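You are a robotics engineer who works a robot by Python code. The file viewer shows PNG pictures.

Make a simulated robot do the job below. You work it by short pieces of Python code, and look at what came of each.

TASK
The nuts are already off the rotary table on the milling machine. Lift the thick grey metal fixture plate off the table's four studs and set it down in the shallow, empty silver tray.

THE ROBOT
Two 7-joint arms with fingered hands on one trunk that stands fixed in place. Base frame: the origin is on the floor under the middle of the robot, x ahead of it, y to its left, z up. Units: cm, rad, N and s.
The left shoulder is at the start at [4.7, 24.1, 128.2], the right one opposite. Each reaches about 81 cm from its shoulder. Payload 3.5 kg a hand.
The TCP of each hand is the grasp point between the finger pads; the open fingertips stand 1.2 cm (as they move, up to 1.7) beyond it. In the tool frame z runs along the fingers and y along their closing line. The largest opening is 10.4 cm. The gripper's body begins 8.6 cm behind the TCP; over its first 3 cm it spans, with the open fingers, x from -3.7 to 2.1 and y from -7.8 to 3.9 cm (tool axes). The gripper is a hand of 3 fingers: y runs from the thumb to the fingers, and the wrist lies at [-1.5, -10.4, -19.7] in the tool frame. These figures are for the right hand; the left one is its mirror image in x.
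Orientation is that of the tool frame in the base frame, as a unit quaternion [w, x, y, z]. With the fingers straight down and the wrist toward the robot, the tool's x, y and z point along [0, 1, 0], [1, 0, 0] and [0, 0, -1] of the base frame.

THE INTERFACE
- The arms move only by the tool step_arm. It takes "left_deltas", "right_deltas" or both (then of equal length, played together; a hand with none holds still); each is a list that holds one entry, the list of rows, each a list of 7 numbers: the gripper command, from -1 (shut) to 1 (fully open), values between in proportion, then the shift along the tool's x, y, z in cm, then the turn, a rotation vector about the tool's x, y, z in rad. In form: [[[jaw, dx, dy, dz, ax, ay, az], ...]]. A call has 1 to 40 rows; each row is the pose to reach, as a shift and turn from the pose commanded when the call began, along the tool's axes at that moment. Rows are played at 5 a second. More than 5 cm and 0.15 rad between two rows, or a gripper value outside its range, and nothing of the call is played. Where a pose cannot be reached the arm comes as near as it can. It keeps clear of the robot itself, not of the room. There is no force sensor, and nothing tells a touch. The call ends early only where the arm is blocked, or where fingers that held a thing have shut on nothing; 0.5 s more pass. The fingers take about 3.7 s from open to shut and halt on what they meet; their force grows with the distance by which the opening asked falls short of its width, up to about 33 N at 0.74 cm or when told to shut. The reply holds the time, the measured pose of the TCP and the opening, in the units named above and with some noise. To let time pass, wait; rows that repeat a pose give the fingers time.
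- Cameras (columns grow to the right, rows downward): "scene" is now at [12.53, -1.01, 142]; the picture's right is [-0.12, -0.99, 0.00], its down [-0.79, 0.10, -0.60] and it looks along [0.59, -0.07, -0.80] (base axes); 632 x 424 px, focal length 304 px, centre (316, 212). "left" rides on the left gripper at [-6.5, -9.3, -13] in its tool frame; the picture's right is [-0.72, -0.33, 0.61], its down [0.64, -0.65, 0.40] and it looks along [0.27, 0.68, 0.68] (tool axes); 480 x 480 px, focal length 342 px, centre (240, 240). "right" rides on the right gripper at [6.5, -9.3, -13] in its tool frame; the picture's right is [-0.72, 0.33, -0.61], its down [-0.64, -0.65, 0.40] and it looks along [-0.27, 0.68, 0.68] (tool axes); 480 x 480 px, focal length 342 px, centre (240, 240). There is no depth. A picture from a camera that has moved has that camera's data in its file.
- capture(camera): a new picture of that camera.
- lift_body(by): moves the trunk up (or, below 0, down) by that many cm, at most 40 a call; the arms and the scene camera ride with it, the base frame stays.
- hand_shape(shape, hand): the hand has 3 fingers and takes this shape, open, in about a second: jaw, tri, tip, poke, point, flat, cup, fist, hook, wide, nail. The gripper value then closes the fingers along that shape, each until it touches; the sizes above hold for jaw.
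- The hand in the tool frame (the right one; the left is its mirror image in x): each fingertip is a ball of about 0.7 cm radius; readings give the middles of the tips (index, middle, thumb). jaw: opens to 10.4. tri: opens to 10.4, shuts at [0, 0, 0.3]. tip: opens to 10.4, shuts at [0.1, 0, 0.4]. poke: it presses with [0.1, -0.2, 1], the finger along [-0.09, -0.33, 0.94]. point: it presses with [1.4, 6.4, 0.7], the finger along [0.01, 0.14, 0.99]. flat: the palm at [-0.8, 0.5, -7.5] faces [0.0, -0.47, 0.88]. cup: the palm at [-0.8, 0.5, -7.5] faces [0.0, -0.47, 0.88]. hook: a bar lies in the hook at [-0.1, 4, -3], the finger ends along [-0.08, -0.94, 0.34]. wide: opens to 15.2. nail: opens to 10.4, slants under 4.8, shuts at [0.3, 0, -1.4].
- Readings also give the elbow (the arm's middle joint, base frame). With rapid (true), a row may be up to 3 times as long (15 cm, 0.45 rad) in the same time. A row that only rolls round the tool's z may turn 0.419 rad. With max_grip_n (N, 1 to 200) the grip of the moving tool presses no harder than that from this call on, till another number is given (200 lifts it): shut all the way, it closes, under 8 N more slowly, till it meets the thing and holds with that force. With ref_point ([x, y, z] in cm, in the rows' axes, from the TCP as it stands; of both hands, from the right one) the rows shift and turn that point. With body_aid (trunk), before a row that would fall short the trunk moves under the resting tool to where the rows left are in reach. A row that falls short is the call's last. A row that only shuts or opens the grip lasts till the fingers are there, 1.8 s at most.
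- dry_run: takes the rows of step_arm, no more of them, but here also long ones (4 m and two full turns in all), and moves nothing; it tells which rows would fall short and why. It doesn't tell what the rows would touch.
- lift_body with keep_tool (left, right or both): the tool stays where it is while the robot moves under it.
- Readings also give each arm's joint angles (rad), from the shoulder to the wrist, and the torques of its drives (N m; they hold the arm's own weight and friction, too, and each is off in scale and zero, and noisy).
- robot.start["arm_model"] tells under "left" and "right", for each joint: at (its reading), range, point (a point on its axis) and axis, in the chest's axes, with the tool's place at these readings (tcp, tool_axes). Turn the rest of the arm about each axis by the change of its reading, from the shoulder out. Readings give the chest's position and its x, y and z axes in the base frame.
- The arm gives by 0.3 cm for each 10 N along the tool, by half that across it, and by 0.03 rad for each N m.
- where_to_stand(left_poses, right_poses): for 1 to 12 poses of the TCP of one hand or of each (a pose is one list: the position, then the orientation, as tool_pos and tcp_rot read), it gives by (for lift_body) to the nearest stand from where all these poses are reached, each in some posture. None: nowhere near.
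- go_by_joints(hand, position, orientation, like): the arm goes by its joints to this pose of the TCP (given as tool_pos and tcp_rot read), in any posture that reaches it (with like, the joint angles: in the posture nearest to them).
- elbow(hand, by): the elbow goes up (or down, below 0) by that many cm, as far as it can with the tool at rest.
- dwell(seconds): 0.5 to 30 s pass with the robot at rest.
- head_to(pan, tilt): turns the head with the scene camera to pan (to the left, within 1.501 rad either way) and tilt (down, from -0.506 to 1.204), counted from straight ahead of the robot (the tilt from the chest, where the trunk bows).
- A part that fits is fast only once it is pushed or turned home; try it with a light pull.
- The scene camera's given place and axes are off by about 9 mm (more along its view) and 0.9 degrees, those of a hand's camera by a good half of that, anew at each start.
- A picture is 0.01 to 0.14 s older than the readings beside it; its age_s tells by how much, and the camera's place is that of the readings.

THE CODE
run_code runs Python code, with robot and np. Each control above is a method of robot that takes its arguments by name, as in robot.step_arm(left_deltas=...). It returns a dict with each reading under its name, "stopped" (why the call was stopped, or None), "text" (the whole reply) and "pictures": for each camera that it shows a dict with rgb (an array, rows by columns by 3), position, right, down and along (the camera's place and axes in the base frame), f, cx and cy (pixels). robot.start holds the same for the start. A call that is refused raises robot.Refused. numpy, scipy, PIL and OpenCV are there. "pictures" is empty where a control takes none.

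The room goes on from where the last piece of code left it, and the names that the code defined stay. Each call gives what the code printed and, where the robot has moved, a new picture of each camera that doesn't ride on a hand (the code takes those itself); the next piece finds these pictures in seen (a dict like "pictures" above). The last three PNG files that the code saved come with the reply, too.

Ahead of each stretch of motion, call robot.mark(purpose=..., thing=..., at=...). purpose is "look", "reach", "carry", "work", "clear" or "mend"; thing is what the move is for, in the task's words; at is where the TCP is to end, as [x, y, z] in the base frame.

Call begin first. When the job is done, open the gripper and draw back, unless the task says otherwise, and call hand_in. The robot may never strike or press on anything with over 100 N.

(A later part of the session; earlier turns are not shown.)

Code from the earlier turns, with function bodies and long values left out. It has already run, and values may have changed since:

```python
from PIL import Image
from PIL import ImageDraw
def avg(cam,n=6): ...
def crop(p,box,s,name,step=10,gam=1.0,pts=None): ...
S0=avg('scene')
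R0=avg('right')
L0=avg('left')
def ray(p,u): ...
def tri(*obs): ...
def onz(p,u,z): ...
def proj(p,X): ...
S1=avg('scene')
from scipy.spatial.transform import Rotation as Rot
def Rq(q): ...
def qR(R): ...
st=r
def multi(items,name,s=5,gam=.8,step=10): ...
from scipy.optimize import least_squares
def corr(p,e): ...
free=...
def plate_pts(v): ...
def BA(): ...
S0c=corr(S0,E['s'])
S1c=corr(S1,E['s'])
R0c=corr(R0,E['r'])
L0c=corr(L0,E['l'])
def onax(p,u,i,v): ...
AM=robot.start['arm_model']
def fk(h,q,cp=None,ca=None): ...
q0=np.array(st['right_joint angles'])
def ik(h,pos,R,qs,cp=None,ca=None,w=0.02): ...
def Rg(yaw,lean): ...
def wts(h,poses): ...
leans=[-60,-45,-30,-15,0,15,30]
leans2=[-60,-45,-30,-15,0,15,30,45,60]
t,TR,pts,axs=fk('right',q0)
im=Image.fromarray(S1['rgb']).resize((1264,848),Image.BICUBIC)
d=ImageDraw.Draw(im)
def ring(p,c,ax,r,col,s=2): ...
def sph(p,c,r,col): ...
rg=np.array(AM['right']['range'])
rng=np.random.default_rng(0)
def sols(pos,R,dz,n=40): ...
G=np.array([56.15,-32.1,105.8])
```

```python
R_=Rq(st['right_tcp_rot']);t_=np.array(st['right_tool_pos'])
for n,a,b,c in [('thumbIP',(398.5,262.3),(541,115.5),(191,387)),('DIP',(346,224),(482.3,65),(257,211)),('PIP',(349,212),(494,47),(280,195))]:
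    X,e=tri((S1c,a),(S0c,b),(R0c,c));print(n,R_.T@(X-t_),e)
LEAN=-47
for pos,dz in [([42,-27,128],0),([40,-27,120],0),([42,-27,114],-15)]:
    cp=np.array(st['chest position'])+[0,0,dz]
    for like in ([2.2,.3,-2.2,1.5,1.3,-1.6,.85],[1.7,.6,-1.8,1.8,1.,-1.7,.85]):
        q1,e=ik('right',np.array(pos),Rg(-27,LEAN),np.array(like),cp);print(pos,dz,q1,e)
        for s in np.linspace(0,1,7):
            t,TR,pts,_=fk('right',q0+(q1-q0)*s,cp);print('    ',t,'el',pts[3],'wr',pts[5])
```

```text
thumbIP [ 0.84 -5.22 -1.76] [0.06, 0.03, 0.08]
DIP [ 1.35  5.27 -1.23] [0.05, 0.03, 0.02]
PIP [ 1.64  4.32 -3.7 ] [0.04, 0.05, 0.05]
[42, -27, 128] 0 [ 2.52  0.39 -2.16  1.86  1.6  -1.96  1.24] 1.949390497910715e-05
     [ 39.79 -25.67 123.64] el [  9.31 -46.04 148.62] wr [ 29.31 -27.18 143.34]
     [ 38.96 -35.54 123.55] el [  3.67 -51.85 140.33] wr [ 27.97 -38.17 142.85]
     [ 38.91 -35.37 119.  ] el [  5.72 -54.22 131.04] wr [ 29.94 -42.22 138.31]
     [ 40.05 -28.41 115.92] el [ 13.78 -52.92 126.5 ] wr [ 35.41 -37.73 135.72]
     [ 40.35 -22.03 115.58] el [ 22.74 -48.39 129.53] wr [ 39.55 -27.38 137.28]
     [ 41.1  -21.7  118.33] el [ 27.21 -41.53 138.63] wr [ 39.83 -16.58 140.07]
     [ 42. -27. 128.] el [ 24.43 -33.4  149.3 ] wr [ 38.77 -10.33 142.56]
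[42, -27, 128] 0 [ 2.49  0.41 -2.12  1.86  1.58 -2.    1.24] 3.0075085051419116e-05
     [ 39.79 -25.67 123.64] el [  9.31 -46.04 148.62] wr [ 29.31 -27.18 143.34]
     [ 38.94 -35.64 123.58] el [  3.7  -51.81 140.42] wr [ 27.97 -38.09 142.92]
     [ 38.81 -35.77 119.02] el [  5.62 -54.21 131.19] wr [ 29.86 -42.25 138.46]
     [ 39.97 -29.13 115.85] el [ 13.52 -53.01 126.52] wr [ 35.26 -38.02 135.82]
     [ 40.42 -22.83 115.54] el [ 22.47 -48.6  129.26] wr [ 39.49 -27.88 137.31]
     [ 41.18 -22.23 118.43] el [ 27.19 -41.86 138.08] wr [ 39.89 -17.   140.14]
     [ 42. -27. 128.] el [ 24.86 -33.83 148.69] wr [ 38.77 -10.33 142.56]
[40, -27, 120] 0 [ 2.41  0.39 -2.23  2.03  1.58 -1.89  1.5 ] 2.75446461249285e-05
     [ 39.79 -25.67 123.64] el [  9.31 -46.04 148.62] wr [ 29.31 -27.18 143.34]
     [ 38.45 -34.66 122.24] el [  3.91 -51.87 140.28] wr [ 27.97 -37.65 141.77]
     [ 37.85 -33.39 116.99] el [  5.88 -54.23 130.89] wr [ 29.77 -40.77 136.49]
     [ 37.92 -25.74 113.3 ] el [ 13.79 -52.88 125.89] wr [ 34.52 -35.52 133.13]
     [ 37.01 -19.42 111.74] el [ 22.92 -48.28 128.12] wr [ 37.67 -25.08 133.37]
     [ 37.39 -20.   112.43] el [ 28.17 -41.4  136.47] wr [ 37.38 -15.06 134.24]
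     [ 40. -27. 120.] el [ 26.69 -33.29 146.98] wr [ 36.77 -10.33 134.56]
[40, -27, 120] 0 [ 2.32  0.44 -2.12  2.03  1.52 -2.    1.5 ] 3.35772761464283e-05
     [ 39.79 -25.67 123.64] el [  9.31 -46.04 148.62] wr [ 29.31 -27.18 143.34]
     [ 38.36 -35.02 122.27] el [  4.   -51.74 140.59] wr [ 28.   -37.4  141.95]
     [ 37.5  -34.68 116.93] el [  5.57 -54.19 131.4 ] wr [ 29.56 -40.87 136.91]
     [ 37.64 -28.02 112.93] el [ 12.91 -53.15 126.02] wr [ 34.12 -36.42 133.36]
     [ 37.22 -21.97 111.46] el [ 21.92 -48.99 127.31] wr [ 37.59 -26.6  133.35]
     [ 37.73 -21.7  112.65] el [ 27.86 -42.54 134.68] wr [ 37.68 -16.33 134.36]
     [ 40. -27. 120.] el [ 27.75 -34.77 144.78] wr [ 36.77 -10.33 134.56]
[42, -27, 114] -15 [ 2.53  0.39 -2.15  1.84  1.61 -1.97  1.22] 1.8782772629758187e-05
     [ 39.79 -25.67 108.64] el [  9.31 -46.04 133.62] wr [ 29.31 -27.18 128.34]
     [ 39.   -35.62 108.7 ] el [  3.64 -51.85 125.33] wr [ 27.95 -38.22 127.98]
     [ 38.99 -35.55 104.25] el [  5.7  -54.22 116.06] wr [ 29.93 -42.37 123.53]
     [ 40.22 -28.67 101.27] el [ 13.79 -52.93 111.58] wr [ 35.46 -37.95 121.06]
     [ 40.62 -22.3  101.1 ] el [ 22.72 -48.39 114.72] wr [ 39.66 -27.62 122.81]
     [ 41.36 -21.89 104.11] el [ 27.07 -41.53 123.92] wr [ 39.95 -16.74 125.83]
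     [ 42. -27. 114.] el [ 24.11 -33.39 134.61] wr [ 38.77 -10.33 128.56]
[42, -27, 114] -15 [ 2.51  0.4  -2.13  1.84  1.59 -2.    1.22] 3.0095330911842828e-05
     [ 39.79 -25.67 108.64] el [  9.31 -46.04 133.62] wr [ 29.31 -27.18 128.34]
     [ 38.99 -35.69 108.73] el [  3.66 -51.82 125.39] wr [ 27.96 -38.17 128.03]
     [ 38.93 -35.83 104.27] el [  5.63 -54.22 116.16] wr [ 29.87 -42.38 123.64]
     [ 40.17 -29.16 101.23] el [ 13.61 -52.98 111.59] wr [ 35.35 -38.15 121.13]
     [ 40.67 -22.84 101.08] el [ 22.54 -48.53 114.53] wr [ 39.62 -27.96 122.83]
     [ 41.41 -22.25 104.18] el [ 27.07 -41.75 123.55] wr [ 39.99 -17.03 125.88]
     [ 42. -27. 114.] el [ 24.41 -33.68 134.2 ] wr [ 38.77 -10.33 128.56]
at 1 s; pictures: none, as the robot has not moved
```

```python
free['trFR']={'S0':(254.8,223.7),'L0':(414.5,349.3)};free['trFL']={'S0':(189.6,245),'L0':(355.3,423.8)}
E,PV=BA()
S0c=corr(S0,E['s']);S1c=corr(S1,E['s']);R0c=corr(R0,E['r']);L0c=corr(L0,E['l'])
zt=86.8
C=[onz(S0c,u,zt) for u in [(189.6,245),(254.8,223.7),(269,261.8),(198.3,287.6)]]
print(np.array(C),[np.linalg.norm(C[i]-C[(i+1)%4]) for i in range(4)],np.mean(C,0))
for h in [1,1.2,1.5,1.8]: print(h,proj(S0c,C[3]-[0,0,h]),proj(S0c,C[0]-[.15,.25,h]),proj(S0c,C[1]-[.25,-.15,h]))
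g=S0['rgb'].mean(2)
for x in (205,220,235): print(x,[(y,int(g[y,x])) for y in range(225,250)]); print([(y,int(g[y,x])) for y in range(270,292)])
```

```text
res tip R0 [ 0.6  -4.04]
  res tip S1 [1.34 1.12]
  res C R0 [1.05 1.45]
s [-0.13 -0.47 -0.  ] [ 0.28  0.18 -0.38]
r [ 0.08 -0.1  -0.27] [-0.48  0.19 -0.15]
l [-0.57  0.01 -0.2 ] [ 0.09 -0.1   0.  ]
plate [ 56.15 -32.1  106.76  -0.47   9.44   7.52   2.28   0.95] sd [0.33 0.2  0.3  0.01 0.14 0.09 0.11 0.16] yaw -26.75585732225104
bFL [78.56 10.18 87.81] [0.65 0.22 0.6 ]
bFR [78.88  4.26 87.78] [0.64 0.17 0.59]
bNL [75.37 10.   87.8 ] [0.6  0.21 0.58]
bNR [75.73  4.1  87.73] [0.59 0.17 0.57]
dot [92.17  9.61 81.56] [0.97 0.27 0.81]
wash [74.96 -5.91 86.15] [0.58 0.14 0.58]
knot [62.58 -1.63 85.36] [0.42 0.12 0.54]
boxBL [ 52.84 -21.07 129.54] [0.39 0.1  0.17]
stop [ 50.83 -26.43 132.16] [0.51 0.22 0.17]
rtNL [ 50.89 -27.06 101.89] [0.33 0.18 0.44]
trFR [52.77  7.56 86.9 ] [0.34 0.15 0.57]
trFL [48.57 20.93 87.38] [0.31 0.25 0.55]
tFL [ 59.66 -31.22 109.18] [0.5  0.27 0.41]
tFR [ 57.98 -35.35 109.14] [0.54 0.35 0.46]
tNL [ 56.22 -29.45 108.9 ] [0.41 0.22 0.38]
tNR [ 53.96 -33.24 109.22] [0.41 0.27 0.39]
[[48.95 21.17 86.8 ]
 [52.86  7.53 86.8 ]
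 [43.02  4.68 86.8 ]
 [39.06 18.31 86.8 ]] [np.float64(14.18504373287978), np.float64(10.248808652732746), np.float64(14.194094004695613), np.float64(10.2927962504111)] [45.97 12.92 86.8 ]
1 [199.85 289.66] [192.24 247.89] [254.81 227.21]
1.2 [200.16 290.07] [192.54 248.37] [254.94 227.71]
1.5 [200.61 290.68] [192.98 249.07] [255.15 228.46]
1.8 [201.07 291.28] [193.42 249.78] [255.35 229.2 ]
205 [(225, 109), (226, 94), (227, 94), (228, 51), (229, 93), (230, 118), (231, 113), (232, 120), (233, 106), (234, 118), (235, 121), (236, 106), (237, 112), (238, 124), (239, 123), (240, 178), (241, 110), (242, 87), (243, 89), (244, 110), (245, 154), (246, 155), (247, 157), (248, 159), (249, 162)]
[(270, 196), (271, 196), (272, 196), (273, 197), (274, 198), (275, 199), (276, 199), (277, 199), (278, 198), (279, 197), (280, 197), (281, 197), (282, 197), (283, 178), (284, 170), (285, 92), (286, 79), (287, 84), (288, 84), (289, 74), (290, 69), (291, 73)]
220 [(225, 116), (226, 74), (227, 59), (228, 111), (229, 114), (230, 105), (231, 93), (232, 113), (233, 125), (234, 131), (235, 164), (236, 111), (237, 96), (238, 99), (239, 128), (240, 163), (241, 165), (242, 168), (243, 172), (244, 175), (245, 181), (246, 184), (247, 188), (248, 191), (249, 194)]
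[(270, 221), (271, 221), (272, 222), (273, 222), (274, 222), (275, 222), (276, 225), (277, 228), (278, 192), (279, 96), (280, 71), (281, 80), (282, 80), (283, 57), (284, 75), (285, 73), (286, 69), (287, 69), (288, 75), (289, 73), (290, 78), (291, 71)]
235 [(225, 47), (226, 90), (227, 114), (228, 116), (229, 112), (230, 140), (231, 97), (232, 77), (233, 82), (234, 128), (235, 171), (236, 175), (237, 177), (238, 181), (239, 184), (240, 189), (241, 195), (242, 198), (243, 201), (244, 205), (245, 207), (246, 208), (247, 210), (248, 212), (249, 213)]
[(270, 237), (271, 241), (272, 232), (273, 169), (274, 77), (275, 62), (276, 69), (277, 71), (278, 37), (279, 28), (280, 28), (281, 39), (282, 77), (283, 74), (284, 77), (285, 76), (286, 77), (287, 78), (288, 78), (289, 72), (290, 73), (291, 68)]
at 1 s; pictures: none, as the robot has not moved
```

```python
def fam(pos,R,dz,sign=-1):
    cp=np.array(st['chest position'])+[0,0,dz];out=[]
    for q3 in np.arange(-2.5,0.6,.3):
        best=None
        for q5 in (-1.5,0,1.5):
          for q7 in (-1.5,1.5):
            qs=np.array([1-.4*q3,.2,q3,1.6,q5,1.2*sign,q7])
            def f(q):
                t,TR,_,_=fk('right',q,cp);return np.concatenate([t-pos,20*Rot.from_matrix(TR@R.T).as_rotvec(),[10*(q[2]-q3)]])
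            s=least_squares(f,qs,max_nfev=30);q=(s.x+np.pi)%(2*np.pi)-np.pi
            if s.cost<1e-4 and q[5]*sign>0 and q[3]>0: best=q;break
          if best is not None:break
        if best is not None:
            m=min((best-rg[:,0]).min(),(rg[:,1]-best).min());print('  ',best,round(m,2),fk('right',best,cp)[2][3])
for nm,p,R in [('grasp',G,Rg(-117,45)),('lift',G+[0,0,6],Rg(-117,45)),('tray',np.array([46,12.9,87]),Rg(16,45))]:
    for dz in [0,-12]:
        print(nm,dz);fam(p,R,dz)
```

```text
grasp 0
   [ 2.02  0.3  -2.5   1.6   1.33 -1.54 -2.73] 0.07 [ 32.83 -31.32 136.93]
   [ 1.85  0.46 -2.2   1.6   1.1  -1.77 -2.81] 0.19 [ 32.56 -35.3  132.35]
   [ 1.65  0.55 -1.9   1.6   0.88 -1.94 -2.93] 0.06 [ 31.89 -37.44 127.58]
   [ 1.44  0.58 -1.6   1.6   0.64 -2.07 -3.09] -0.09 [ 30.98 -38.18 122.87]
   [ 1.24  0.56 -1.3   1.6   0.36 -2.17  3.  ] -0.16 [ 29.84 -37.69 118.21]
   [ 1.04  0.48 -1.    1.6   0.03 -2.21  2.75] -0.2 [ 28.46 -35.85 113.59]
   [ 0.86  0.34 -0.7   1.6  -0.34 -2.17  2.47] -0.16 [ 26.8  -32.26 109.21]
   [ 0.72  0.12 -0.4   1.6  -0.73 -2.03  2.2 ] -0.02 [ 24.96 -26.52 105.87]
   [ 0.65 -0.16 -0.1   1.6  -1.08 -1.79  2.  ] 0.22 [ 23.33 -19.06 104.9 ]
   [ 0.67 -0.44  0.2   1.6  -1.36 -1.51  1.89] -0.04 [ 22.43 -11.84 106.95]
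   [ 0.76 -0.66  0.5   1.6  -1.59 -1.25  1.87] -0.26 [ 22.31  -6.69 110.78]
grasp -12
   [ 2.32  0.31 -2.5   1.65  1.49 -1.59 -2.92] 0.07 [ 29.04 -31.71 132.65]
   [ 2.14  0.47 -2.2   1.65  1.27 -1.83 -2.97] 0.03 [ 30.07 -35.8  128.  ]
   [ 1.94  0.57 -1.9   1.65  1.06 -2.03 -3.06] -0.06 [ 30.76 -37.97 123.11]
   [ 1.72  0.6  -1.6   1.65  0.82 -2.19  3.09] -0.18 [ 31.17 -38.71 118.24]
   [ 1.51  0.58 -1.3   1.65  0.53 -2.31  2.9 ] -0.3 [ 31.35 -38.21 113.36]
   [ 1.3   0.5  -1.    1.65  0.16 -2.38  2.62] -0.37 [ 31.28 -36.35 108.42]
   [ 1.12  0.35 -0.7   1.65 -0.29 -2.36  2.28] -0.36 [ 30.85 -32.68 103.6 ]
   [ 0.98  0.12 -0.4   1.65 -0.76 -2.22  1.95] -0.21 [ 29.94 -26.71  99.7 ]
   [ 0.9  -0.16 -0.1   1.65 -1.14 -1.96  1.74] 0.05 [ 28.54 -18.84  98.29]
   [ 0.92 -0.46  0.2   1.65 -1.43 -1.66  1.65] -0.06 [ 27.   -11.28 100.21]
   [ 1.02 -0.69  0.5   1.65 -1.66 -1.39  1.64] -0.28 [ 25.79  -6.02 104.1 ]
lift 0
   [ 2.17  0.31 -2.5   1.65  1.41 -1.57 -2.81] 0.07 [ 31.11 -31.68 141.06]
   [ 2.    0.47 -2.2   1.65  1.19 -1.8  -2.88] 0.12 [ 31.48 -35.76 136.33]
   [ 1.8   0.56 -1.9   1.65  0.97 -1.99 -2.99] 0.01 [ 31.48 -37.92 131.4 ]
   [ 1.58  0.6  -1.6   1.65  0.73 -2.14 -3.13] -0.13 [ 31.21 -38.66 126.53]
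   [ 1.37  0.58 -1.3   1.65  0.45 -2.25  2.95] -0.24 [ 30.71 -38.17 121.68]
   [ 1.16  0.5  -1.    1.65  0.1  -2.3   2.69] -0.3 [ 29.95 -36.31 116.81]
   [ 0.98  0.35 -0.7   1.65 -0.32 -2.28  2.37] -0.27 [ 28.86 -32.65 112.11]
   [ 0.84  0.12 -0.4   1.65 -0.74 -2.13  2.07] -0.13 [ 27.42 -26.69 108.38]
   [ 0.76 -0.16 -0.1   1.65 -1.11 -1.88  1.86] 0.13 [ 25.84 -18.86 107.19]
   [ 0.78 -0.46  0.2   1.65 -1.4  -1.58  1.76] -0.05 [ 24.59 -11.33 109.29]
   [ 0.88 -0.68  0.5   1.65 -1.62 -1.32  1.74] -0.28 [ 23.94  -6.08 113.28]
lift -12
   [ 2.44  0.3  -2.5   1.61  1.57 -1.62 -3.05] -0.05 [ 26.86 -31.42 135.6 ]
   [ 2.27  0.46 -2.2   1.61  1.35 -1.86 -3.08] -0.08 [ 28.47 -35.42 131.26]
   [ 2.07  0.55 -1.9   1.61  1.13 -2.06  3.13] -0.13 [ 29.8  -37.57 126.59]
   [ 1.86  0.58 -1.6   1.61  0.89 -2.22  3.01] -0.22 [ 30.86 -38.31 121.89]
   [ 1.65  0.56 -1.3   1.61  0.6  -2.35  2.82] -0.35 [ 31.7  -37.82 117.15]
   [ 1.45  0.48 -1.    1.61  0.21 -2.43  2.54] -0.43 [ 32.3  -35.97 112.33]
   [ 1.27  0.34 -0.7   1.61 -0.28 -2.43  2.18] -0.42 [ 32.54 -32.37 107.62]
   [ 1.13  0.12 -0.4   1.61 -0.77 -2.29  1.84] -0.28 [ 32.2  -26.57 103.77]
   [ 1.06 -0.16 -0.1   1.61 -1.16 -2.03  1.63] -0.02 [ 31.07 -19.   102.22]
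   [ 1.07 -0.44  0.2   1.61 -1.46 -1.74  1.55] -0.04 [ 29.39 -11.7  103.77]
   [ 1.17 -0.67  0.5   1.61 -1.69 -1.48  1.55] -0.26 [ 27.72  -6.52 107.28]
tray 0
   [ 1.51 -0.06 -2.5   1.31 -0.66 -0.41 -2.66] 0.07 [ 34.13 -20.63 121.9 ]
   [ 1.36  0.09 -2.2   1.31 -0.38 -0.29  3.03] -0.02 [ 33.22 -24.59 118.02]
   [ 1.18  0.19 -1.9   1.31  0.13 -0.26  2.22] 0.59 [ 31.21 -26.97 113.86]
   [ 0.99  0.22 -1.6   1.31  0.53 -0.33  1.54] 0.62 [ 28.46 -27.84 109.83]
   [ 0.8   0.2  -1.3   1.31  0.69 -0.45  1.1 ] 0.6 [ 25.2  -27.26 106.18]
   [ 0.61  0.12 -1.    1.31  0.72 -0.59  0.78] 0.52 [ 21.61 -25.18 103.15]
   [ 0.46 -0.02 -0.7   1.31  0.66 -0.73  0.49] 0.38 [ 17.98 -21.52 101.15]
   [ 0.34 -0.22 -0.4   1.32  0.56 -0.87  0.21] 0.18 [ 14.86 -16.49 100.75]
   [ 0.28 -0.44 -0.1   1.32  0.41 -0.99 -0.06] -0.04 [ 12.98 -10.96 102.24]
   [ 0.29 -0.65  0.2   1.32  0.26 -1.07 -0.31] -0.25 [ 12.66  -6.23 105.11]
   [ 0.37 -0.82  0.5   1.32  0.13 -1.11 -0.52] -0.42 [ 13.45  -2.99 108.34]
tray -12
   [ 1.9  -0.04 -2.5   1.65 -0.43 -0.42 -2.67] 0.07 [ 34.41 -21.18 121.56]
   [ 1.69  0.16 -2.2   1.65  0.07 -0.36  2.79] 0.21 [ 34.9  -26.62 116.1 ]
   [ 1.47  0.28 -1.9   1.65  0.47 -0.43  2.11] 0.67 [ 33.86 -29.68 110.17]
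   [ 1.23  0.32 -1.6   1.65  0.65 -0.57  1.67] 0.72 [ 31.77 -30.75 104.4 ]
   [ 1.    0.29 -1.3   1.65  0.7  -0.72  1.35] 0.69 [ 28.87 -30.04  98.98]
   [ 0.77  0.19 -1.    1.65  0.67 -0.89  1.07] 0.59 [ 25.17 -27.39  94.17]
   [ 0.56  0.01 -0.7   1.65  0.58 -1.06  0.77] 0.41 [ 20.77 -22.43  90.63]
   [-1.11 -2.14 -0.4   1.65 -0.57 -1.06 -1.25] -1.74 [ 21.57   0.8  120.21]
   [ 0.3  -0.59 -0.1   1.65  0.21 -1.34  0.09] -0.18 [13.2  -7.15 92.62]
   [ 0.32 -0.87  0.2   1.65  0.01 -1.37 -0.22] -0.47 [12.35 -1.39 97.69]
   [ 0.44 -1.06  0.5   1.65 -0.13 -1.36 -0.44] -0.66 [ 12.84   1.53 102.25]
at 1 s; pictures: none, as the robot has not moved
```

```python
def spheres(q,cp=None):
    t,R,pts,axs=fk('right',q,cp);S=[]
    for v,r in [((.6,5.9,.3),.8),((-1.1,5.9,.4),.8),((0,-6,.2),.9),((-1,6.4,-2),1),((0,4,-5),2),((0,-4,-4),1.5),((-.5,2,-8.5),2.6),((-.5,-2,-9),2.8),((7,-10.3,-14),2.4),((5,-11,-16),1.5)]: S.append((t+R@np.array(v),r))
    S+=[(pts[5],4.4),(pts[6],3.8),(pts[6]+5*axs[6],3)]
    for s in (.25,.5,.75,1):S.append((pts[5]+(pts[3]-pts[5])*s,4+1.5*s))
    return S
OB={'box':([52.4,-28,129.3],[63,-20.6,146]),'stop':([50,-28,130.5],[53,-22,134]),'head':([49.8,-37.5,129],[70,-28,146]),'guard':([49.2,-37,123.3],[57,-27.5,129]),
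'lamp':([50,-48,133],[60,-38,145]),'rot':([50.5,-38,97],[63,-26.5,109.3]),'dial':([40,-39,97],[51,-32,103]),'table':([49,-58,88],[62,-13,97.5]),'wheel':([31,-40,85],[50,-22,95.5]),
'bench':([40,-46,70],[82,80,85.5]),'lcam':([34,-1,139],[39,4,147]),'lhand':([36,6,128],[54,12,150])}
def clear(q,skip=()):
    best=(99,)
    for i,(c,r) in enumerate(spheres(q)):
        for n,(lo,hi) in OB.items():
            if n in skip:continue
            d=np.linalg.norm(np.maximum(0,np.maximum(np.array(lo)-c,c-np.array(hi))))-r
            if d<best[0]:best=(round(float(d),1),n,i)
    return best
for pos,yaw in [([45,-26,116],-117),([44,-27,116],-95),([43,-27,116],-70)]:
    q1,e=ik('right',np.array(pos),Rg(yaw,45),np.array([.7,-.15,-.1,2,-1,-1.7,1.9]));print(pos,yaw,q1,e)
    for s in np.linspace(0,1,9):
        q=q0+(q1-q0)*s;t,TR,pts,_=fk('right',q);print('    ',t,'el',pts[3],'wr',pts[5],clear(q))
```

```text
[45, -26, 116] -117 [ 0.59 -0.38 -0.26  2.07 -1.49 -2.    1.57] 1.816417943359269e-05
     [ 39.79 -25.67 123.64] el [  9.31 -46.04 148.62] wr [ 29.31 -27.18 143.34] (2.1, 'guard', 3)
     [ 44.29 -34.2  125.03] el [  7.65 -51.7  140.36] wr [ 29.34 -34.05 141.66] (-1.0, 'guard', 3)
     [ 47.36 -41.84 124.1 ] el [  7.35 -54.16 130.61] wr [ 29.73 -38.82 137.52] (1.1, 'lamp', 4)
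     [ 49.3  -47.13 121.11] el [  8.59 -53.15 120.69] wr [ 30.9  -40.61 132.03] (3.3, 'lamp', 6)
     [ 50.46 -48.98 117.08] el [ 11.14 -48.76 111.94] wr [ 32.87 -38.99 126.63] (4.7, 'guard', 8)
     [ 50.99 -47.01 113.45] el [ 14.47 -41.52 105.51] wr [ 35.24 -34.14 122.77] (1.5, 'guard', 8)
     [ 50.64 -41.7  111.63] el [ 17.78 -32.26 102.19] wr [ 37.23 -26.82 121.58] (-0.6, 'rot', 2)
     [ 48.86 -34.21 112.47] el [ 20.19 -22.04 102.3 ] wr [ 37.89 -18.24 123.64] (1.1, 'rot', 2)
     [ 45. -26. 116.] el [ 20.9  -12.06 105.64] wr [ 36.36  -9.88 128.87] (6.4, 'stop', 8)
[44, -27, 116] -95 [ 0.51 -0.22 -0.27  2.39 -1.12 -2.    1.29] 2.4262043436792465e-05
     [ 39.79 -25.67 123.64] el [  9.31 -46.04 148.62] wr [ 29.31 -27.18 143.34] (2.1, 'guard', 3)
     [ 42.77 -32.82 123.52] el [  7.79 -51.44 140.9 ] wr [ 28.86 -33.   141.03] (-0.4, 'guard', 3)
     [ 45.15 -38.34 121.95] el [  7.35 -54.05 131.8 ] wr [ 28.68 -36.67 137.  ] (1.0, 'guard', 4)
     [ 47.02 -41.66 119.58] el [  8.16 -53.59 122.39] wr [ 29.02 -37.74 132.25] (4.1, 'guard', 4)
     [ 48.37 -42.52 117.12] el [ 10.1  -50.12 113.76] wr [ 29.83 -36.17 127.89] (5.1, 'guard', 6)
     [ 49.03 -41.03 115.23] el [ 12.81 -43.98 106.92] wr [ 30.83 -32.33 124.9 ] (4.2, 'rot', 2)
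     [ 48.7  -37.58 114.36] el [ 15.74 -35.81 102.61] wr [ 31.53 -26.93 123.95] (3.3, 'rot', 2)
     [ 47.09 -32.71 114.64] el [ 18.22 -26.43 101.25] wr [ 31.39 -20.91 125.33] (4.5, 'rot', 2)
     [ 44. -27. 116.] el [ 19.61 -16.82 102.91] wr [ 29.95 -15.29 128.87] (7.8, 'guard', 4)
[43, -27, 116] -70 [ 0.56 -0.39  0.05  2.5  -0.79 -1.88  0.78] 2.408105304307314
     [ 39.79 -25.67 123.64] el [  9.31 -46.04 148.62] wr [ 29.31 -27.18 143.34] (2.1, 'guard', 3)
     [ 42.27 -31.28 124.33] el [  7.66 -51.67 140.42] wr [ 28.2  -32.68 141.66] (0.1, 'guard', 3)
     [ 44.49 -35.69 123.93] el [  7.29 -54.16 130.74] wr [ 27.45 -36.3  138.4 ] (-0.8, 'guard', 0)
     [ 46.37 -38.61 122.84] el [  8.37 -53.22 120.87] wr [ 27.28 -37.69 134.46] (1.3, 'guard', 4)
     [ 47.75 -39.86 121.35] el [ 10.71 -48.97 112.08] wr [ 27.68 -36.88 130.77] (2.7, 'head', 4)
     [ 48.45 -39.34 119.67] el [ 13.81 -41.88 105.51] wr [ 28.4  -34.21 128.14] (2.9, 'guard', 4)
     [ 48.31 -36.98 118.03] el [ 16.97 -32.76 101.96] wr [ 29.01 -30.26 127.11] (1.9, 'guard', 4)
     [ 47.18 -32.74 116.71] el [ 19.36 -22.65 101.79] wr [ 29.08 -25.77 127.85] (2.3, 'guard', 4)
     [ 44.82 -26.8  116.15] el [ 20.24 -12.71 104.86] wr [ 28.25 -21.5  130.2 ] (5.1, 'guard', 4)
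at 1 s; pictures: none, as the robot has not moved
```

```python
from scipy.optimize import minimize
qpre,_=ik('right',np.array([51,-29.5,113]),Rg(-117,45),np.array([.7,-.25,0,1.8,-1.2,-1.8,1.8]));print(qpre)
def evalp(q1,verb=False):
    T=[];cl=[]
    for s in np.linspace(0,1,11):
        q=q0+(q1-q0)*s;t,TR,pts,_=fk('right',q);T.append(t);c=clear(q);cl.append(c[0])
        if verb:print('    ',t,'el',pts[3],'wr',pts[5],c)
    T=np.array(T);d=T[-1]-T[0];u=np.clip((T-T[0])@d/(d@d),0,1);dev=np.linalg.norm(T-T[0]-u[:,None]*d,axis=1).max()
    sink=min(T[0,2],T[-1,2])-T[:,2].min()
    need=np.array([0,3,5,6,6,6,6,6,6,6,6])
    if verb:print('dev',dev,'sink',sink,'R',TR)
    return np.maximum(0,need-np.array(cl)).sum()+max(0,dev-16)+max(0,sink-3)+max(0,pts[3][1]+20)*.3+10*np.maximum(0,.15-np.minimum(q1-rg[:,0],rg[:,1]-q1)).sum()+np.linalg.norm(q1-qpre)+.05*np.linalg.norm(T[-1]-[51,-29.5,113])
import time;t0=time.time()
best=np.array([.4,-.1,-.4,2.1,-.8,-1.7,1.5]);bv=evalp(best)
while time.time()-t0<40:
    c=best+rng.normal(0,1,7)*rng.choice([.03,.1,.25]);v=evalp(c)
    if v<bv:best,bv=c,v
print(best,bv);evalp(best,True)
```

```text
[ 0.65 -0.31 -0.11  1.87 -1.3  -1.88  1.72]
[ 0.63  1.47 -1.72  2.37 -1.25 -1.84  2.  ] 5.72072824526216
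     [ 39.79 -25.67 123.64] el [  9.31 -46.04 148.62] wr [ 29.31 -27.18 143.34] (2.1, 'guard', 3)
     [ 41.43 -34.69 121.34] el [  8.1  -47.99 146.55] wr [ 29.87 -31.57 140.23] (0.8, 'guard', 3)
     [ 41.58 -42.71 118.96] el [  7.06 -49.73 144.21] wr [ 29.79 -35.33 136.48] (5.0, 'guard', 4)
     [ 40.8  -49.18 116.56] el [  6.22 -51.21 141.65] wr [ 29.16 -38.23 132.21] (9.0, 'lamp', 6)
     [ 39.68 -53.8  114.24] el [  5.61 -52.41 138.94] wr [ 28.07 -40.13 127.6 ] (12.1, 'lamp', 6)
     [ 38.69 -56.4  112.08] el [  5.26 -53.33 136.13] wr [ 26.61 -40.99 122.88] (11.6, 'dial', 8)
     [ 38.06 -56.95 110.19] el [  5.16 -53.94 133.31] wr [ 24.82 -40.84 118.29] (9.0, 'dial', 8)
     [ 37.76 -55.5  108.67] el [  5.33 -54.28 130.53] wr [ 22.73 -39.83 114.04] (8.2, 'dial', 8)
     [ 37.54 -52.25 107.67] el [  5.77 -54.35 127.88] wr [ 20.37 -38.16 110.31] (6.8, 'wheel', 8)
     [ 36.95 -47.55 107.34] el [  6.46 -54.18 125.4 ] wr [ 17.73 -36.11 107.23] (6.1, 'wheel', 8)
     [ 35.54 -41.95 107.81] el [  7.38 -53.81 123.15] wr [ 14.85 -33.96 104.88] (6.0, 'wheel', 2)
dev 15.398263627222603 sink 0.4693438706521107 R [[ 0.44  0.36  0.82]
 [ 0.89 -0.03 -0.46]
 [-0.14  0.93 -0.33]]
at 1 s; pictures: none, as the robot has not moved
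```

```python
from scipy.spatial.transform import Slerp
cur={'right':(np.array(st['right_tool_pos']),Rq(st['right_tcp_rot'])),'left':(np.array(st['left_tool_pos']),Rq(st['left_tcp_rot']))}
def rows_of(poses,base):
    p0,R0_=base
    return [[float(j)]+[float(v) for v in R0_.T@(np.array(p)-p0)]+[float(v) for v in Rot.from_matrix(R0_.T@R).as_rotvec()] for j,p,R in poses]
def seg(a,b,j,n=None,dl=3.,da=.11):
    (p0,Ra),(p1,Rb)=a,b;p0=np.array(p0,float);p1=np.array(p1,float);rv=Rot.from_matrix(Ra.T@Rb).as_rotvec()
    if n is None:n=int(max(1,np.ceil(np.linalg.norm(p1-p0)/dl),np.ceil(np.linalg.norm(rv)/da)))
    return [(j,p0+(p1-p0)*s,Ra@Rot.from_rotvec(rv*s).as_matrix()) for s in np.arange(1,n+1)/n]
RG=Rg(-117,45)
ps=seg(cur['right'],([49,-28,113],RG),1)+seg(([49,-28,113],RG),(G,RG),1)
w=robot.dry_run(right_deltas=[rows_of(ps,cur['right'])]);print(len(ps),w['text'],w.keys())
```

```text
24 right hand would fall short: row 15, 16, 17, 18, 19, 20, 21, 22, 23, 24 (row 15: joint 6, 7 at its end (1 is at the shoulder); short by 0.6 cm and 0.105 rad; another posture of the arm reaches the last pose; with body_aid the robot looks for a place from which the rows are in reach)
right fingertips at the last pose, as now bent (base frame): [[54.0, -37.6, 106.0], [53.0, -37.1, 104.7], [58.9, -26.9, 105.6]] dict_keys(['stopped', 'text', 'right hand would fall short', 'right fingertips at the last pose, as now bent (base frame)', 'pictures'])
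at 1 s; pictures: scene
```

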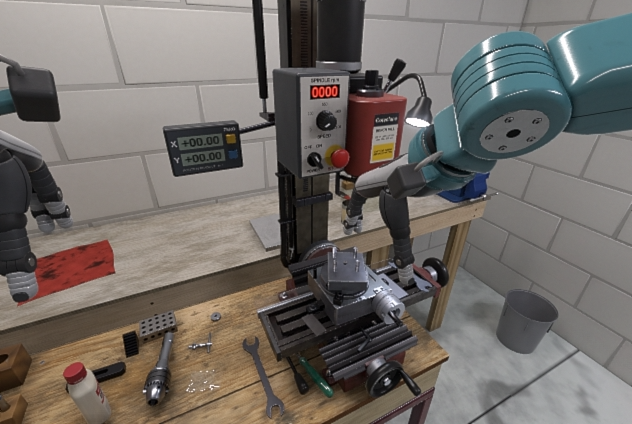

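```python
m=AM['right'];PT=np.array(m['point']);AX=np.array(m['axis']);AX/=np.linalg.norm(AX,axis=1)[:,None];AT=np.array(m['at'])
def fkv(Q):
    N=len(Q);C=np.array(st['chest axes']).T;R=np.tile(C,(N,1,1));t=np.tile(np.array(st['chest position']),(N,1));P=[];A=[]
    for i in range(7):
        P.append(R@PT[i]+t);A.append(R@AX[i]);Ri=Rot.from_rotvec(np.outer(Q[:,i]-AT[i],AX[i])).as_matrix()
        t=np.einsum('nij,nj->ni',R,PT[i]-Ri@PT[i])+t;R=R@Ri
    return R@np.array(m['tcp'])+t,R@np.array(m['tool_axes']).T,np.stack(P,1),np.stack(A,1)
HS=[((.6,5.9,.3),.8),((-1.1,5.9,.4),.8),((0,-6,.2),.9),((-1,6.4,-2),1),((0,4,-5),2),((0,-4,-4),1.5),((-.5,2,-8.5),2.6),((-.5,-2,-9),2.8),((7,-10.3,-14),2.4),((5,-11,-16),1.5)]
def clearv(Q):
    t,R,P,A=fkv(Q);S=[(t+R@np.array(v),r) for v,r in HS]+[(P[:,5],4.4),(P[:,6],3.8),(P[:,6]+5*A[:,6],3)]+[(P[:,5]+(P[:,3]-P[:,5])*s,4+1.5*s) for s in (.25,.5,.75,1)]
    c=np.stack([s[0] for s in S],1)[:,:,None];r=np.array([s[1] for s in S])[None,:,None];lo=np.array([o[0] for o in OB.values()]);hi=np.array([o[1] for o in OB.values()])
    return (np.linalg.norm(np.maximum(0,np.maximum(lo-c,c-hi)),axis=-1)-r).min((1,2)),t,R,P
N=12000;Q1=rng.uniform([0,-.2,-1,1.6,-1.5,-1.85,0],[.8,.4,.2,2.4,.6,-.6,2.4],(N,7));ss=np.linspace(0,1,15)
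cl=[];T=[]
for s in ss:
    c,t,R,P=clearv(q0+(Q1-q0)*s);cl.append(c);T.append(t)
cl=np.stack(cl,1);T=np.stack(T,1);d=T[:,-1]-T[:,0];u=np.clip(np.einsum('nsi,ni->ns',T-T[:,:1],d)/(d*d).sum(1)[:,None],0,1)
dev=np.linalg.norm(T-T[:,:1]-u[...,None]*d[:,None],axis=2).max(1);sink=np.minimum(T[:,0,2],T[:,-1,2])-T[:,:,2].min(1)
need=np.array([2,2.5,3.5]+[5]*12);ok=(cl>=need).all(1)&(dev<18)&(sink<4)
ang=Rot.from_matrix(R@RG.T).magnitude();cost=np.linalg.norm(T[:,-1]-[49,-28,113],axis=1)+15*ang
print(ok.sum())
for i in sorted(np.where(ok)[0],key=lambda i:cost[i])[:10]:print(Q1[i],T[i,-1],'ang %.2f dev %.1f sink %.1f'%(ang[i],dev[i],sink[i]),'el',P[i,3],cl[i,:4],cl[i,3:].min())
```

```text
0
at 1 s; pictures: none, as the robot has not moved
```

```python
A1=[];A2=[]
for x in (31,34,37):
  for y in (-30,-25,-20):
    for z in (118,123):
      for yaw,l in ((0,0),(-20,0),(-20,15),(-45,0),(-45,20),(-70,20)):
        q,e=ik('right',np.array([x,y,z]),Rg(yaw,l),q0,w=.05)
        if e<.05 and np.minimum(q-rg[:,0],rg[:,1]-q).min()>.05:A1.append(((x,y,z,yaw,l),q))
for x in (40,43,46):
  for y in (-28,-23,-18):
    for z in (112,116):
      for yaw,l in ((-117,45),(-90,45),(-60,45),(-90,30),(-60,25),(-30,45),(-30,25)):
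        q,e=ik('right',np.array([x,y,z]),Rg(yaw,l),np.array([.5,-.1,-.3,2,-1,-1.6,1.3]),w=.05)
        if e<.05:A2.append(((x,y,z,yaw,l),q))
print(len(A1),len(A2))
I,J=np.meshgrid(range(len(A1)),range(len(A2)),indexing='ij');I=I.ravel();J=J.ravel()
QA=np.array([a[1] for a in A1])[I];QB=np.array([a[1] for a in A2])[J]
cl=[];T=[]
for s in ss:
    c,t,R,P=clearv(QA+(QB-QA)*s);cl.append(c);T.append(t)
cl=np.stack(cl,1);T=np.stack(T,1);d=T[:,-1]-T[:,0];u=np.clip(np.einsum('nsi,ni->ns',T-T[:,:1],d)/(d*d).sum(1)[:,None],0,1)
dev=np.linalg.norm(T-T[:,:1]-u[...,None]*d[:,None],axis=2).max(1);sink=np.minimum(T[:,0,2],T[:,-1,2])-T[:,:,2].min(1)
ok=(dev<19)&(sink<4.5)
for i in sorted(np.where(ok)[0],key=lambda i:-cl[i].min())[:25]:print(A1[I[i]][0],A2[J[i]][0],QB[i],'dev %.1f sink %.1f cl %.1f'%(dev[i],sink[i],cl[i].min()),'el',P[i,3])
```

```text
8 42
(37, -30, 118, 0, 0) (46, -18, 112, -30, 45) [ 0.37 -0.04  0.09  2.46  0.22 -1.81  0.85] dev 5.2 sink 0.0 cl 2.2 el [ 16.32 -23.06 100.3 ]
(37, -30, 123, 0, 0) (46, -18, 112, -30, 45) [ 0.37 -0.04  0.09  2.46  0.22 -1.81  0.85] dev 6.7 sink 0.0 cl 1.7 el [ 16.32 -23.06 100.3 ]
(37, -30, 118, 0, 0) (43, -23, 112, -90, 45) [ 0.3  -0.29 -0.38  2.41 -1.14 -1.85  1.38] dev 10.7 sink 1.4 cl 1.7 el [ 13.62 -14.53 100.93]
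(37, -30, 123, -20, 0) (46, -18, 112, -30, 45) [ 0.37 -0.04  0.09  2.46  0.22 -1.81  0.85] dev 7.8 sink 0.1 cl 1.7 el [ 16.32 -23.06 100.3 ]
(37, -25, 123, -20, 0) (43, -28, 116, -30, 45) [ 0.48  0.21  0.45  2.47  0.64 -2.    0.87] dev 9.7 sink 0.0 cl 1.5 el [ 18.54 -31.52 102.36]
(37, -30, 123, -20, 0) (46, -23, 116, -90, 45) [ 0.5  -0.33 -0.3   2.31 -1.14 -1.9   1.29] dev 15.7 sink 1.9 cl 1.4 el [ 18.87 -13.51 103.66]
(37, -30, 123, -20, 0) (43, -23, 116, -90, 45) [ 0.44 -0.34 -0.36  2.42 -1.2  -1.94  1.24] dev 14.9 sink 1.9 cl 1.3 el [ 17.36 -13.18 102.98]
(37, -30, 118, 0, 0) (46, -18, 116, -60, 45) [ 0.47 -0.25 -0.24  2.48 -0.62 -1.92  1.05] dev 8.8 sink 1.9 cl 1.3 el [ 18.38 -15.84 102.51]
(37, -30, 123, -20, 0) (43, -28, 116, -30, 45) [ 0.48  0.21  0.45  2.47  0.64 -2.    0.87] dev 5.7 sink 0.0 cl 1.3 el [ 18.54 -31.52 102.36]
(34, -30, 123, 0, 0) (46, -18, 112, -60, 45) [ 0.31 -0.2  -0.26  2.47 -0.57 -1.78  1.15] dev 7.9 sink 0.1 cl 1.2 el [ 14.35 -17.41 100.33]
(37, -30, 123, -20, 0) (46, -28, 112, -90, 30) [ 0.57 -0.27 -0.1   2.23 -1.05 -2.    1.09] dev 17.2 sink 0.0 cl 1.2 el [ 20.97 -15.84 104.06]
(37, -30, 123, -20, 0) (43, -23, 112, -90, 45) [ 0.3  -0.29 -0.38  2.41 -1.14 -1.85  1.38] dev 14.1 sink 1.9 cl 1.2 el [ 13.62 -14.53 100.93]
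(37, -25, 123, -20, 0) (46, -18, 112, -30, 45) [ 0.37 -0.04  0.09  2.46  0.22 -1.81  0.85] dev 11.4 sink 0.3 cl 1.2 el [ 16.32 -23.06 100.3 ]
(37, -30, 123, -20, 0) (43, -28, 112, -90, 30) [ 0.51 -0.31 -0.11  2.34 -1.12 -2.    1.01] dev 16.0 sink 0.0 cl 1.2 el [ 19.29 -14.55 103.48]
(37, -30, 123, -20, 15) (46, -18, 112, -60, 45) [ 0.31 -0.2  -0.26  2.47 -0.57 -1.78  1.15] dev 7.4 sink 0.0 cl 1.2 el [ 14.35 -17.41 100.33]
(37, -25, 123, -20, 0) (43, -28, 112, -30, 45) [ 0.38  0.05  0.52  2.46  0.55 -1.92  0.67] dev 10.3 sink 0.0 cl 1.2 el [ 16.09 -27.11 100.35]
(37, -20, 123, 0, 0) (43, -28, 116, -30, 45) [ 0.48  0.21  0.45  2.47  0.64 -2.    0.87] dev 11.4 sink 0.0 cl 1.2 el [ 18.54 -31.52 102.36]
(37, -25, 123, 0, 0) (43, -28, 116, -30, 45) [ 0.48  0.21  0.45  2.47  0.64 -2.    0.87] dev 8.3 sink 0.0 cl 1.2 el [ 18.54 -31.52 102.36]
(37, -30, 123, -20, 0) (40, -28, 112, -117, 45) [ 0.37 -0.31 -0.32  2.28 -1.47 -1.99  1.58] dev 17.7 sink 1.0 cl 1.1 el [ 15.56 -13.94 101.86]
(37, -30, 118, 0, 0) (46, -28, 112, -30, 25) [ 0.53  0.4   0.09  2.33  0.44 -2.    0.89] dev 6.5 sink 0.0 cl 1.1 el [ 19.54 -35.98 104.68]
(37, -30, 123, 0, 0) (46, -28, 112, -30, 25) [ 0.53  0.4   0.09  2.33  0.44 -2.    0.89] dev 7.0 sink 0.0 cl 1.1 el [ 19.54 -35.98 104.68]
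(37, -30, 123, -20, 0) (46, -28, 112, -30, 25) [ 0.53  0.4   0.09  2.33  0.44 -2.    0.89] dev 8.7 sink 0.0 cl 1.1 el [ 19.54 -35.98 104.68]
(37, -25, 123, -20, 0) (46, -28, 112, -30, 25) [ 0.53  0.4   0.09  2.33  0.44 -2.    0.89] dev 12.4 sink 0.0 cl 1.1 el [ 19.54 -35.98 104.68]
(37, -25, 123, -20, 0) (46, -28, 116, -30, 45) [ 0.57  0.1   0.44  2.36  0.5  -2.    0.73] dev 12.4 sink 0.0 cl 1.1 el [ 21.14 -28.4  103.18]
(37, -25, 123, 0, 0) (46, -28, 112, -30, 25) [ 0.53  0.4   0.09  2.33  0.44 -2.    0.89] dev 10.7 sink 0.0 cl 1.1 el [ 19.54 -35.98 104.68]
at 1 s; pictures: none, as the robot has not moved
```

```python
Ppre=np.array([49,-28,113.])
def costv(X,verb=False):
    QA=X[:,:7];QB=X[:,7:];cl=[];T=[];EL=[]
    for s in ss:
        c,t,R,P=clearv(QA+(QB-QA)*s);cl.append(c);T.append(t);EL.append(P[:,3])
        if s==0:RA=R
    cl=np.stack(cl,1);T=np.stack(T,1);EL=np.stack(EL,1);d=T[:,-1]-T[:,0];u=np.clip(np.einsum('nsi,ni->ns',T-T[:,:1],d)/(d*d).sum(1)[:,None],0,1)
    dev=np.linalg.norm(T-T[:,:1]-u[...,None]*d[:,None],axis=2).max(1);sink=np.minimum(T[:,0,2],T[:,-1,2])-T[:,:,2].min(1)
    L=np.linalg.norm(T[:,0]-cur['right'][0],axis=1)+15*Rot.from_matrix(RA@cur['right'][1].T).magnitude()+np.linalg.norm(np.diff(T,axis=1),axis=2).sum(1)+15*Rot.from_matrix(R@RA.transpose(0,2,1)).magnitude()+np.linalg.norm(T[:,-1]-Ppre,axis=1)+15*Rot.from_matrix(R@RG.T).magnitude()
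    lim=sum(np.maximum(0,.12-np.minimum(Q-rg[:,0],rg[:,1]-Q)).sum(1) for Q in (QA,QB))
    body=np.maximum(0,26-np.hypot(EL[:,-1,0],EL[:,-1,1]))
    c=L+20*np.maximum(0,5-cl).max(1)+10*np.maximum(0,dev-16)+10*np.maximum(0,sink-3)+300*lim+10*body+200*np.maximum(0,QB[:,1]-.7)+200*np.maximum(0,2.0-QA[:,1])+10*np.linalg.norm(QA-q0,axis=1)
    if verb:
        for k in range(len(ss)):print(T[0,k],EL[0,k],round(cl[0,k],1))
        print('dev',dev,'sink',sink,'L',L,'\n',RA[0],'\n',R[0])
    return c
def cem(mu,sd,it=45,N=700):
    Cv=np.diag(sd**2)
    for k in range(it):
        X=rng.multivariate_normal(mu,Cv,N);c=costv(X);el=X[np.argsort(c)[:60]];Cv=.5*Cv+.5*((el-mu).T@(el-mu)/60);mu=el.mean(0)
    return mu
mu=cem(np.concatenate([q0,[.45,.1,-.3,2.2,-.5,-1.7,1.2]]),np.ones(14)*.25);print(mu,costv(mu[None],True))
```

```text
[ 38.11 -28.09 117.93] [  6.98 -50.93 142.11] 5.0
[ 38.01 -28.39 117.72] [  6.86 -52.1  139.57] 5.2
[ 38.02 -28.68 117.51] [  6.85 -53.02 136.94] 5.3
[ 38.1  -28.94 117.3 ] [  6.96 -53.69 134.23] 5.3
[ 38.26 -29.17 117.09] [  7.18 -54.1  131.49] 5.3
[ 38.48 -29.38 116.88] [  7.51 -54.23 128.73] 5.2
[ 38.75 -29.54 116.67] [  7.96 -54.11 125.98] 5.1
[ 39.04 -29.67 116.45] [  8.51 -53.71 123.28] 5.1
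[ 39.35 -29.74 116.22] [  9.16 -53.06 120.65] 5.0
[ 39.65 -29.75 115.98] [  9.9  -52.14 118.12] 5.0
[ 39.94 -29.7  115.73] [ 10.71 -50.98 115.71] 5.0
[ 40.2  -29.57 115.45] [ 11.6  -49.58 113.44] 5.2
[ 40.41 -29.34 115.15] [ 12.53 -47.95 111.34] 5.4
[ 40.57 -29.01 114.82] [ 13.51 -46.11 109.43] 5.5
[ 40.67 -28.55 114.47] [ 14.5  -44.07 107.73] 5.2
dev [1.42] sink [0.] L [57.78] 
 [[ 0.3   0.95 -0.1 ]
 [ 0.88 -0.23  0.42]
 [ 0.37 -0.21 -0.9 ]] 
 [[ 0.47  0.87  0.14]
 [ 0.66 -0.45  0.6 ]
 [ 0.59 -0.19 -0.79]]
[ 0.12  2.04  0.09  2.31  1.77 -0.84  1.22  0.4   0.7   0.28  2.39  1.03
 -1.88  1.26] [62.7]
at 1 s; pictures: none, as the robot has not moved
```

```python
mu1=mu.copy()
costv0=costv
def costv(X,verb=False):
    QB=X[:,7:];c=costv0(X,verb);_,_,P,_=fkv(QB)
    return c-10*np.maximum(0,26-np.hypot(P[:,3,0],P[:,3,1]))+10*np.maximum(0,24-np.hypot(P[:,3,0],P[:,3,1]))+100*np.maximum(0,QB[:,4]+.6)
mu2=cem(np.concatenate([mu1[:7],[.4,-.1,-.3,2.3,-.8,-1.8,1.3]]),np.ones(14)*.2);print(mu2,costv(mu2[None],True))
for m_ in (mu1,mu2):
    print()
    for s in np.linspace(0,1,7):
        q=m_[7:]+(qpre-m_[7:])*s;t,TR,pts,_=fk('right',q);print('    ',t,'el',pts[3],'wr',pts[5],clear(q))
```

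```text
[ 39.37 -35.97 120.6 ] [  6.71 -51.2  141.62] 5.4
[ 40.73 -37.43 120.16] [  6.72 -52.76 137.81] 5.0
[ 42.1  -38.65 119.69] [  6.94 -53.77 133.83] 5.0
[ 43.44 -39.62 119.23] [  7.37 -54.21 129.77] 5.2
[ 44.72 -40.37 118.79] [  7.99 -54.08 125.71] 5.4
[ 45.88 -40.88 118.38] [  8.8  -53.37 121.75] 5.7
[ 46.89 -41.18 118.  ] [  9.78 -52.1  117.96] 5.9
[ 47.73 -41.26 117.64] [ 10.88 -50.3  114.42] 5.8
[ 48.36 -41.13 117.29] [ 12.09 -47.99 111.2 ] 5.4
[ 48.77 -40.78 116.93] [ 13.36 -45.23 108.38] 5.2
[ 48.94 -40.2  116.55] [ 14.64 -42.05 106.  ] 5.0
[ 48.87 -39.39 116.15] [ 15.9  -38.54 104.11] 5.0
[ 48.55 -38.32 115.72] [ 17.07 -34.75 102.75] 5.0
[ 47.98 -36.97 115.27] [ 18.12 -30.75 101.94] 5.0
[ 47.17 -35.35 114.84] [ 19.   -26.63 101.67] 5.2
dev [6.37] sink [0.] L [70.89] 
 [[ 0.61  0.79  0.06]
 [ 0.77 -0.61  0.18]
 [ 0.18 -0.06 -0.98]] 
 [[ 0.69  0.06  0.72]
 [ 0.09 -1.   -0.  ]
 [ 0.72  0.06 -0.69]]
[ 0.14  2.    0.21  2.3   1.49 -1.25  1.59  0.47  0.08 -0.    2.39 -0.6
 -1.89  1.3 ] [78.32]

     [ 40.67 -28.55 114.47] el [ 14.5  -44.07 107.73] wr [ 28.05 -36.64 131.07] (5.2, 'rot', 0)
     [ 46.37 -31.05 112.96] el [ 16.53 -39.87 105.28] wr [ 31.19 -35.63 128.74] (0.8, 'rot', 1)
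     [ 50.29 -33.01 110.99] el [ 18.47 -35.18 103.67] wr [ 34.34 -33.36 126.66] (-0.7, 'rot', 1)
     [ 52.49 -33.9  109.23] el [ 20.18 -30.17 102.94] wr [ 37.27 -29.84 125.11] (-0.5, 'guard', 8)
     [ 53.19 -33.56 108.54] el [ 21.55 -24.96 103.1 ] wr [ 39.76 -25.19 124.36] (-1.0, 'guard', 8)
     [ 52.63 -32.04 109.66] el [ 22.46 -19.73 104.1 ] wr [ 41.54 -19.61 124.58] (-0.8, 'rot', 0)
     [ 51.  -29.5 113. ] el [ 22.81 -14.63 105.88] wr [ 42.36 -13.38 125.87] (0.7, 'box', 8)

     [ 47.17 -35.35 114.84] el [ 19.   -26.63 101.67] wr [ 31.29 -25.06 126.77] (5.2, 'rot', 2)
     [ 48.14 -35.17 113.81] el [ 19.84 -24.6  102.03] wr [ 33.54 -23.87 126.43] (3.8, 'rot', 2)
     [ 48.96 -34.64 112.98] el [ 20.62 -22.58 102.53] wr [ 35.67 -22.37 126.13] (2.6, 'guard', 8)
     [ 49.64 -33.78 112.42] el [ 21.32 -20.56 103.17] wr [ 37.65 -20.56 125.91] (1.4, 'stop', 8)
     [ 50.2  -32.61 112.21] el [ 21.92 -18.56 103.95] wr [ 39.45 -18.45 125.78] (0.8, 'stop', 8)
     [ 50.65 -31.18 112.39] el [ 22.42 -16.58 104.86] wr [ 41.03 -16.04 125.76] (0.4, 'box', 8)
     [ 51.  -29.5 113. ] el [ 22.81 -14.63 105.88] wr [ 42.36 -13.38 125.87] (0.7, 'box', 8)
at 1 s; pictures: none, as the robot has not moved
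```

```python
def show(r,h='right'):
    print('stopped',r['stopped'],'t',r['time'])
    for k in ['tool_pos','tcp_rot','opening','fingertips','joint angles','joint torques','elbow']:print(' ',k,r[h+'_'+k])
    print('  chest',r['chest position'],r['chest axes'][2])
def go(ps,h='right',**kw):
    global last
    r=robot.step_arm(**{h+'_deltas':[rows_of(ps,cur[h])]},**kw);last=r
    cur[h]=(np.array(ps[-1][1],float),ps[-1][2]);show(r,h)
    if r['stopped']:print(r['text'])
    print('  err',np.array(r[h+'_tool_pos'])-cur[h][0],np.degrees(Rot.from_matrix(Rq(r[h+'_tcp_rot'])@cur[h][1].T).as_rotvec()))
    return r
def dry(ps,h='right'):
    print(robot.dry_run(**{h+'_deltas':[rows_of(ps,cur[h])]})['text'])
tA,RA,_,_=fk('right',mu2[:7]);RA=Rot.from_matrix(RA).as_matrix()
ps=seg(cur['right'],(tA,RA),1);dry(ps)
robot.mark(purpose='reach',thing='fixture plate',at=[float(v) for v in tA])
r=go(ps)
S2=avg('scene');R2=avg('right')
crop(S2,(280,50,530,330),4,'a.png',gam=.7);crop(R2,(0,0,480,480),2,'b.png',step=50,gam=.8)
```

```text
every row is in reach
right fingertips at the last pose, as now bent (base frame): [[44.3, -39.0, 120.0], [43.3, -40.4, 119.6], [34.7, -32.3, 120.8]]
stopped None t 3.1
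  tool_pos [39.22, -36.09, 120.7]
  tcp_rot [-0.069, 0.896, 0.434, 0.067]
  opening 10.35
  fingertips [[0.6, 5.88, 0.33], [-1.12, 5.9, 0.43], [-0.02, -5.92, 0.22]]
  joint angles [0.182, 2.147, 0.096, 2.295, 1.553, -1.103, 1.592]
  joint torques [5.36, 8.28, 4.34, -2.64, -0.33, 0.31, 0.08]
  elbow [5.62, -49.24, 144.89]
  chest [2.71, -0.0, 128.42] [0.0738, 0.0002, 0.9973]
  err [-0.15 -0.12  0.1 ] [ 0.04  0.15 -0.04]
at 3 s; pictures: scene, a.png, b.png
```

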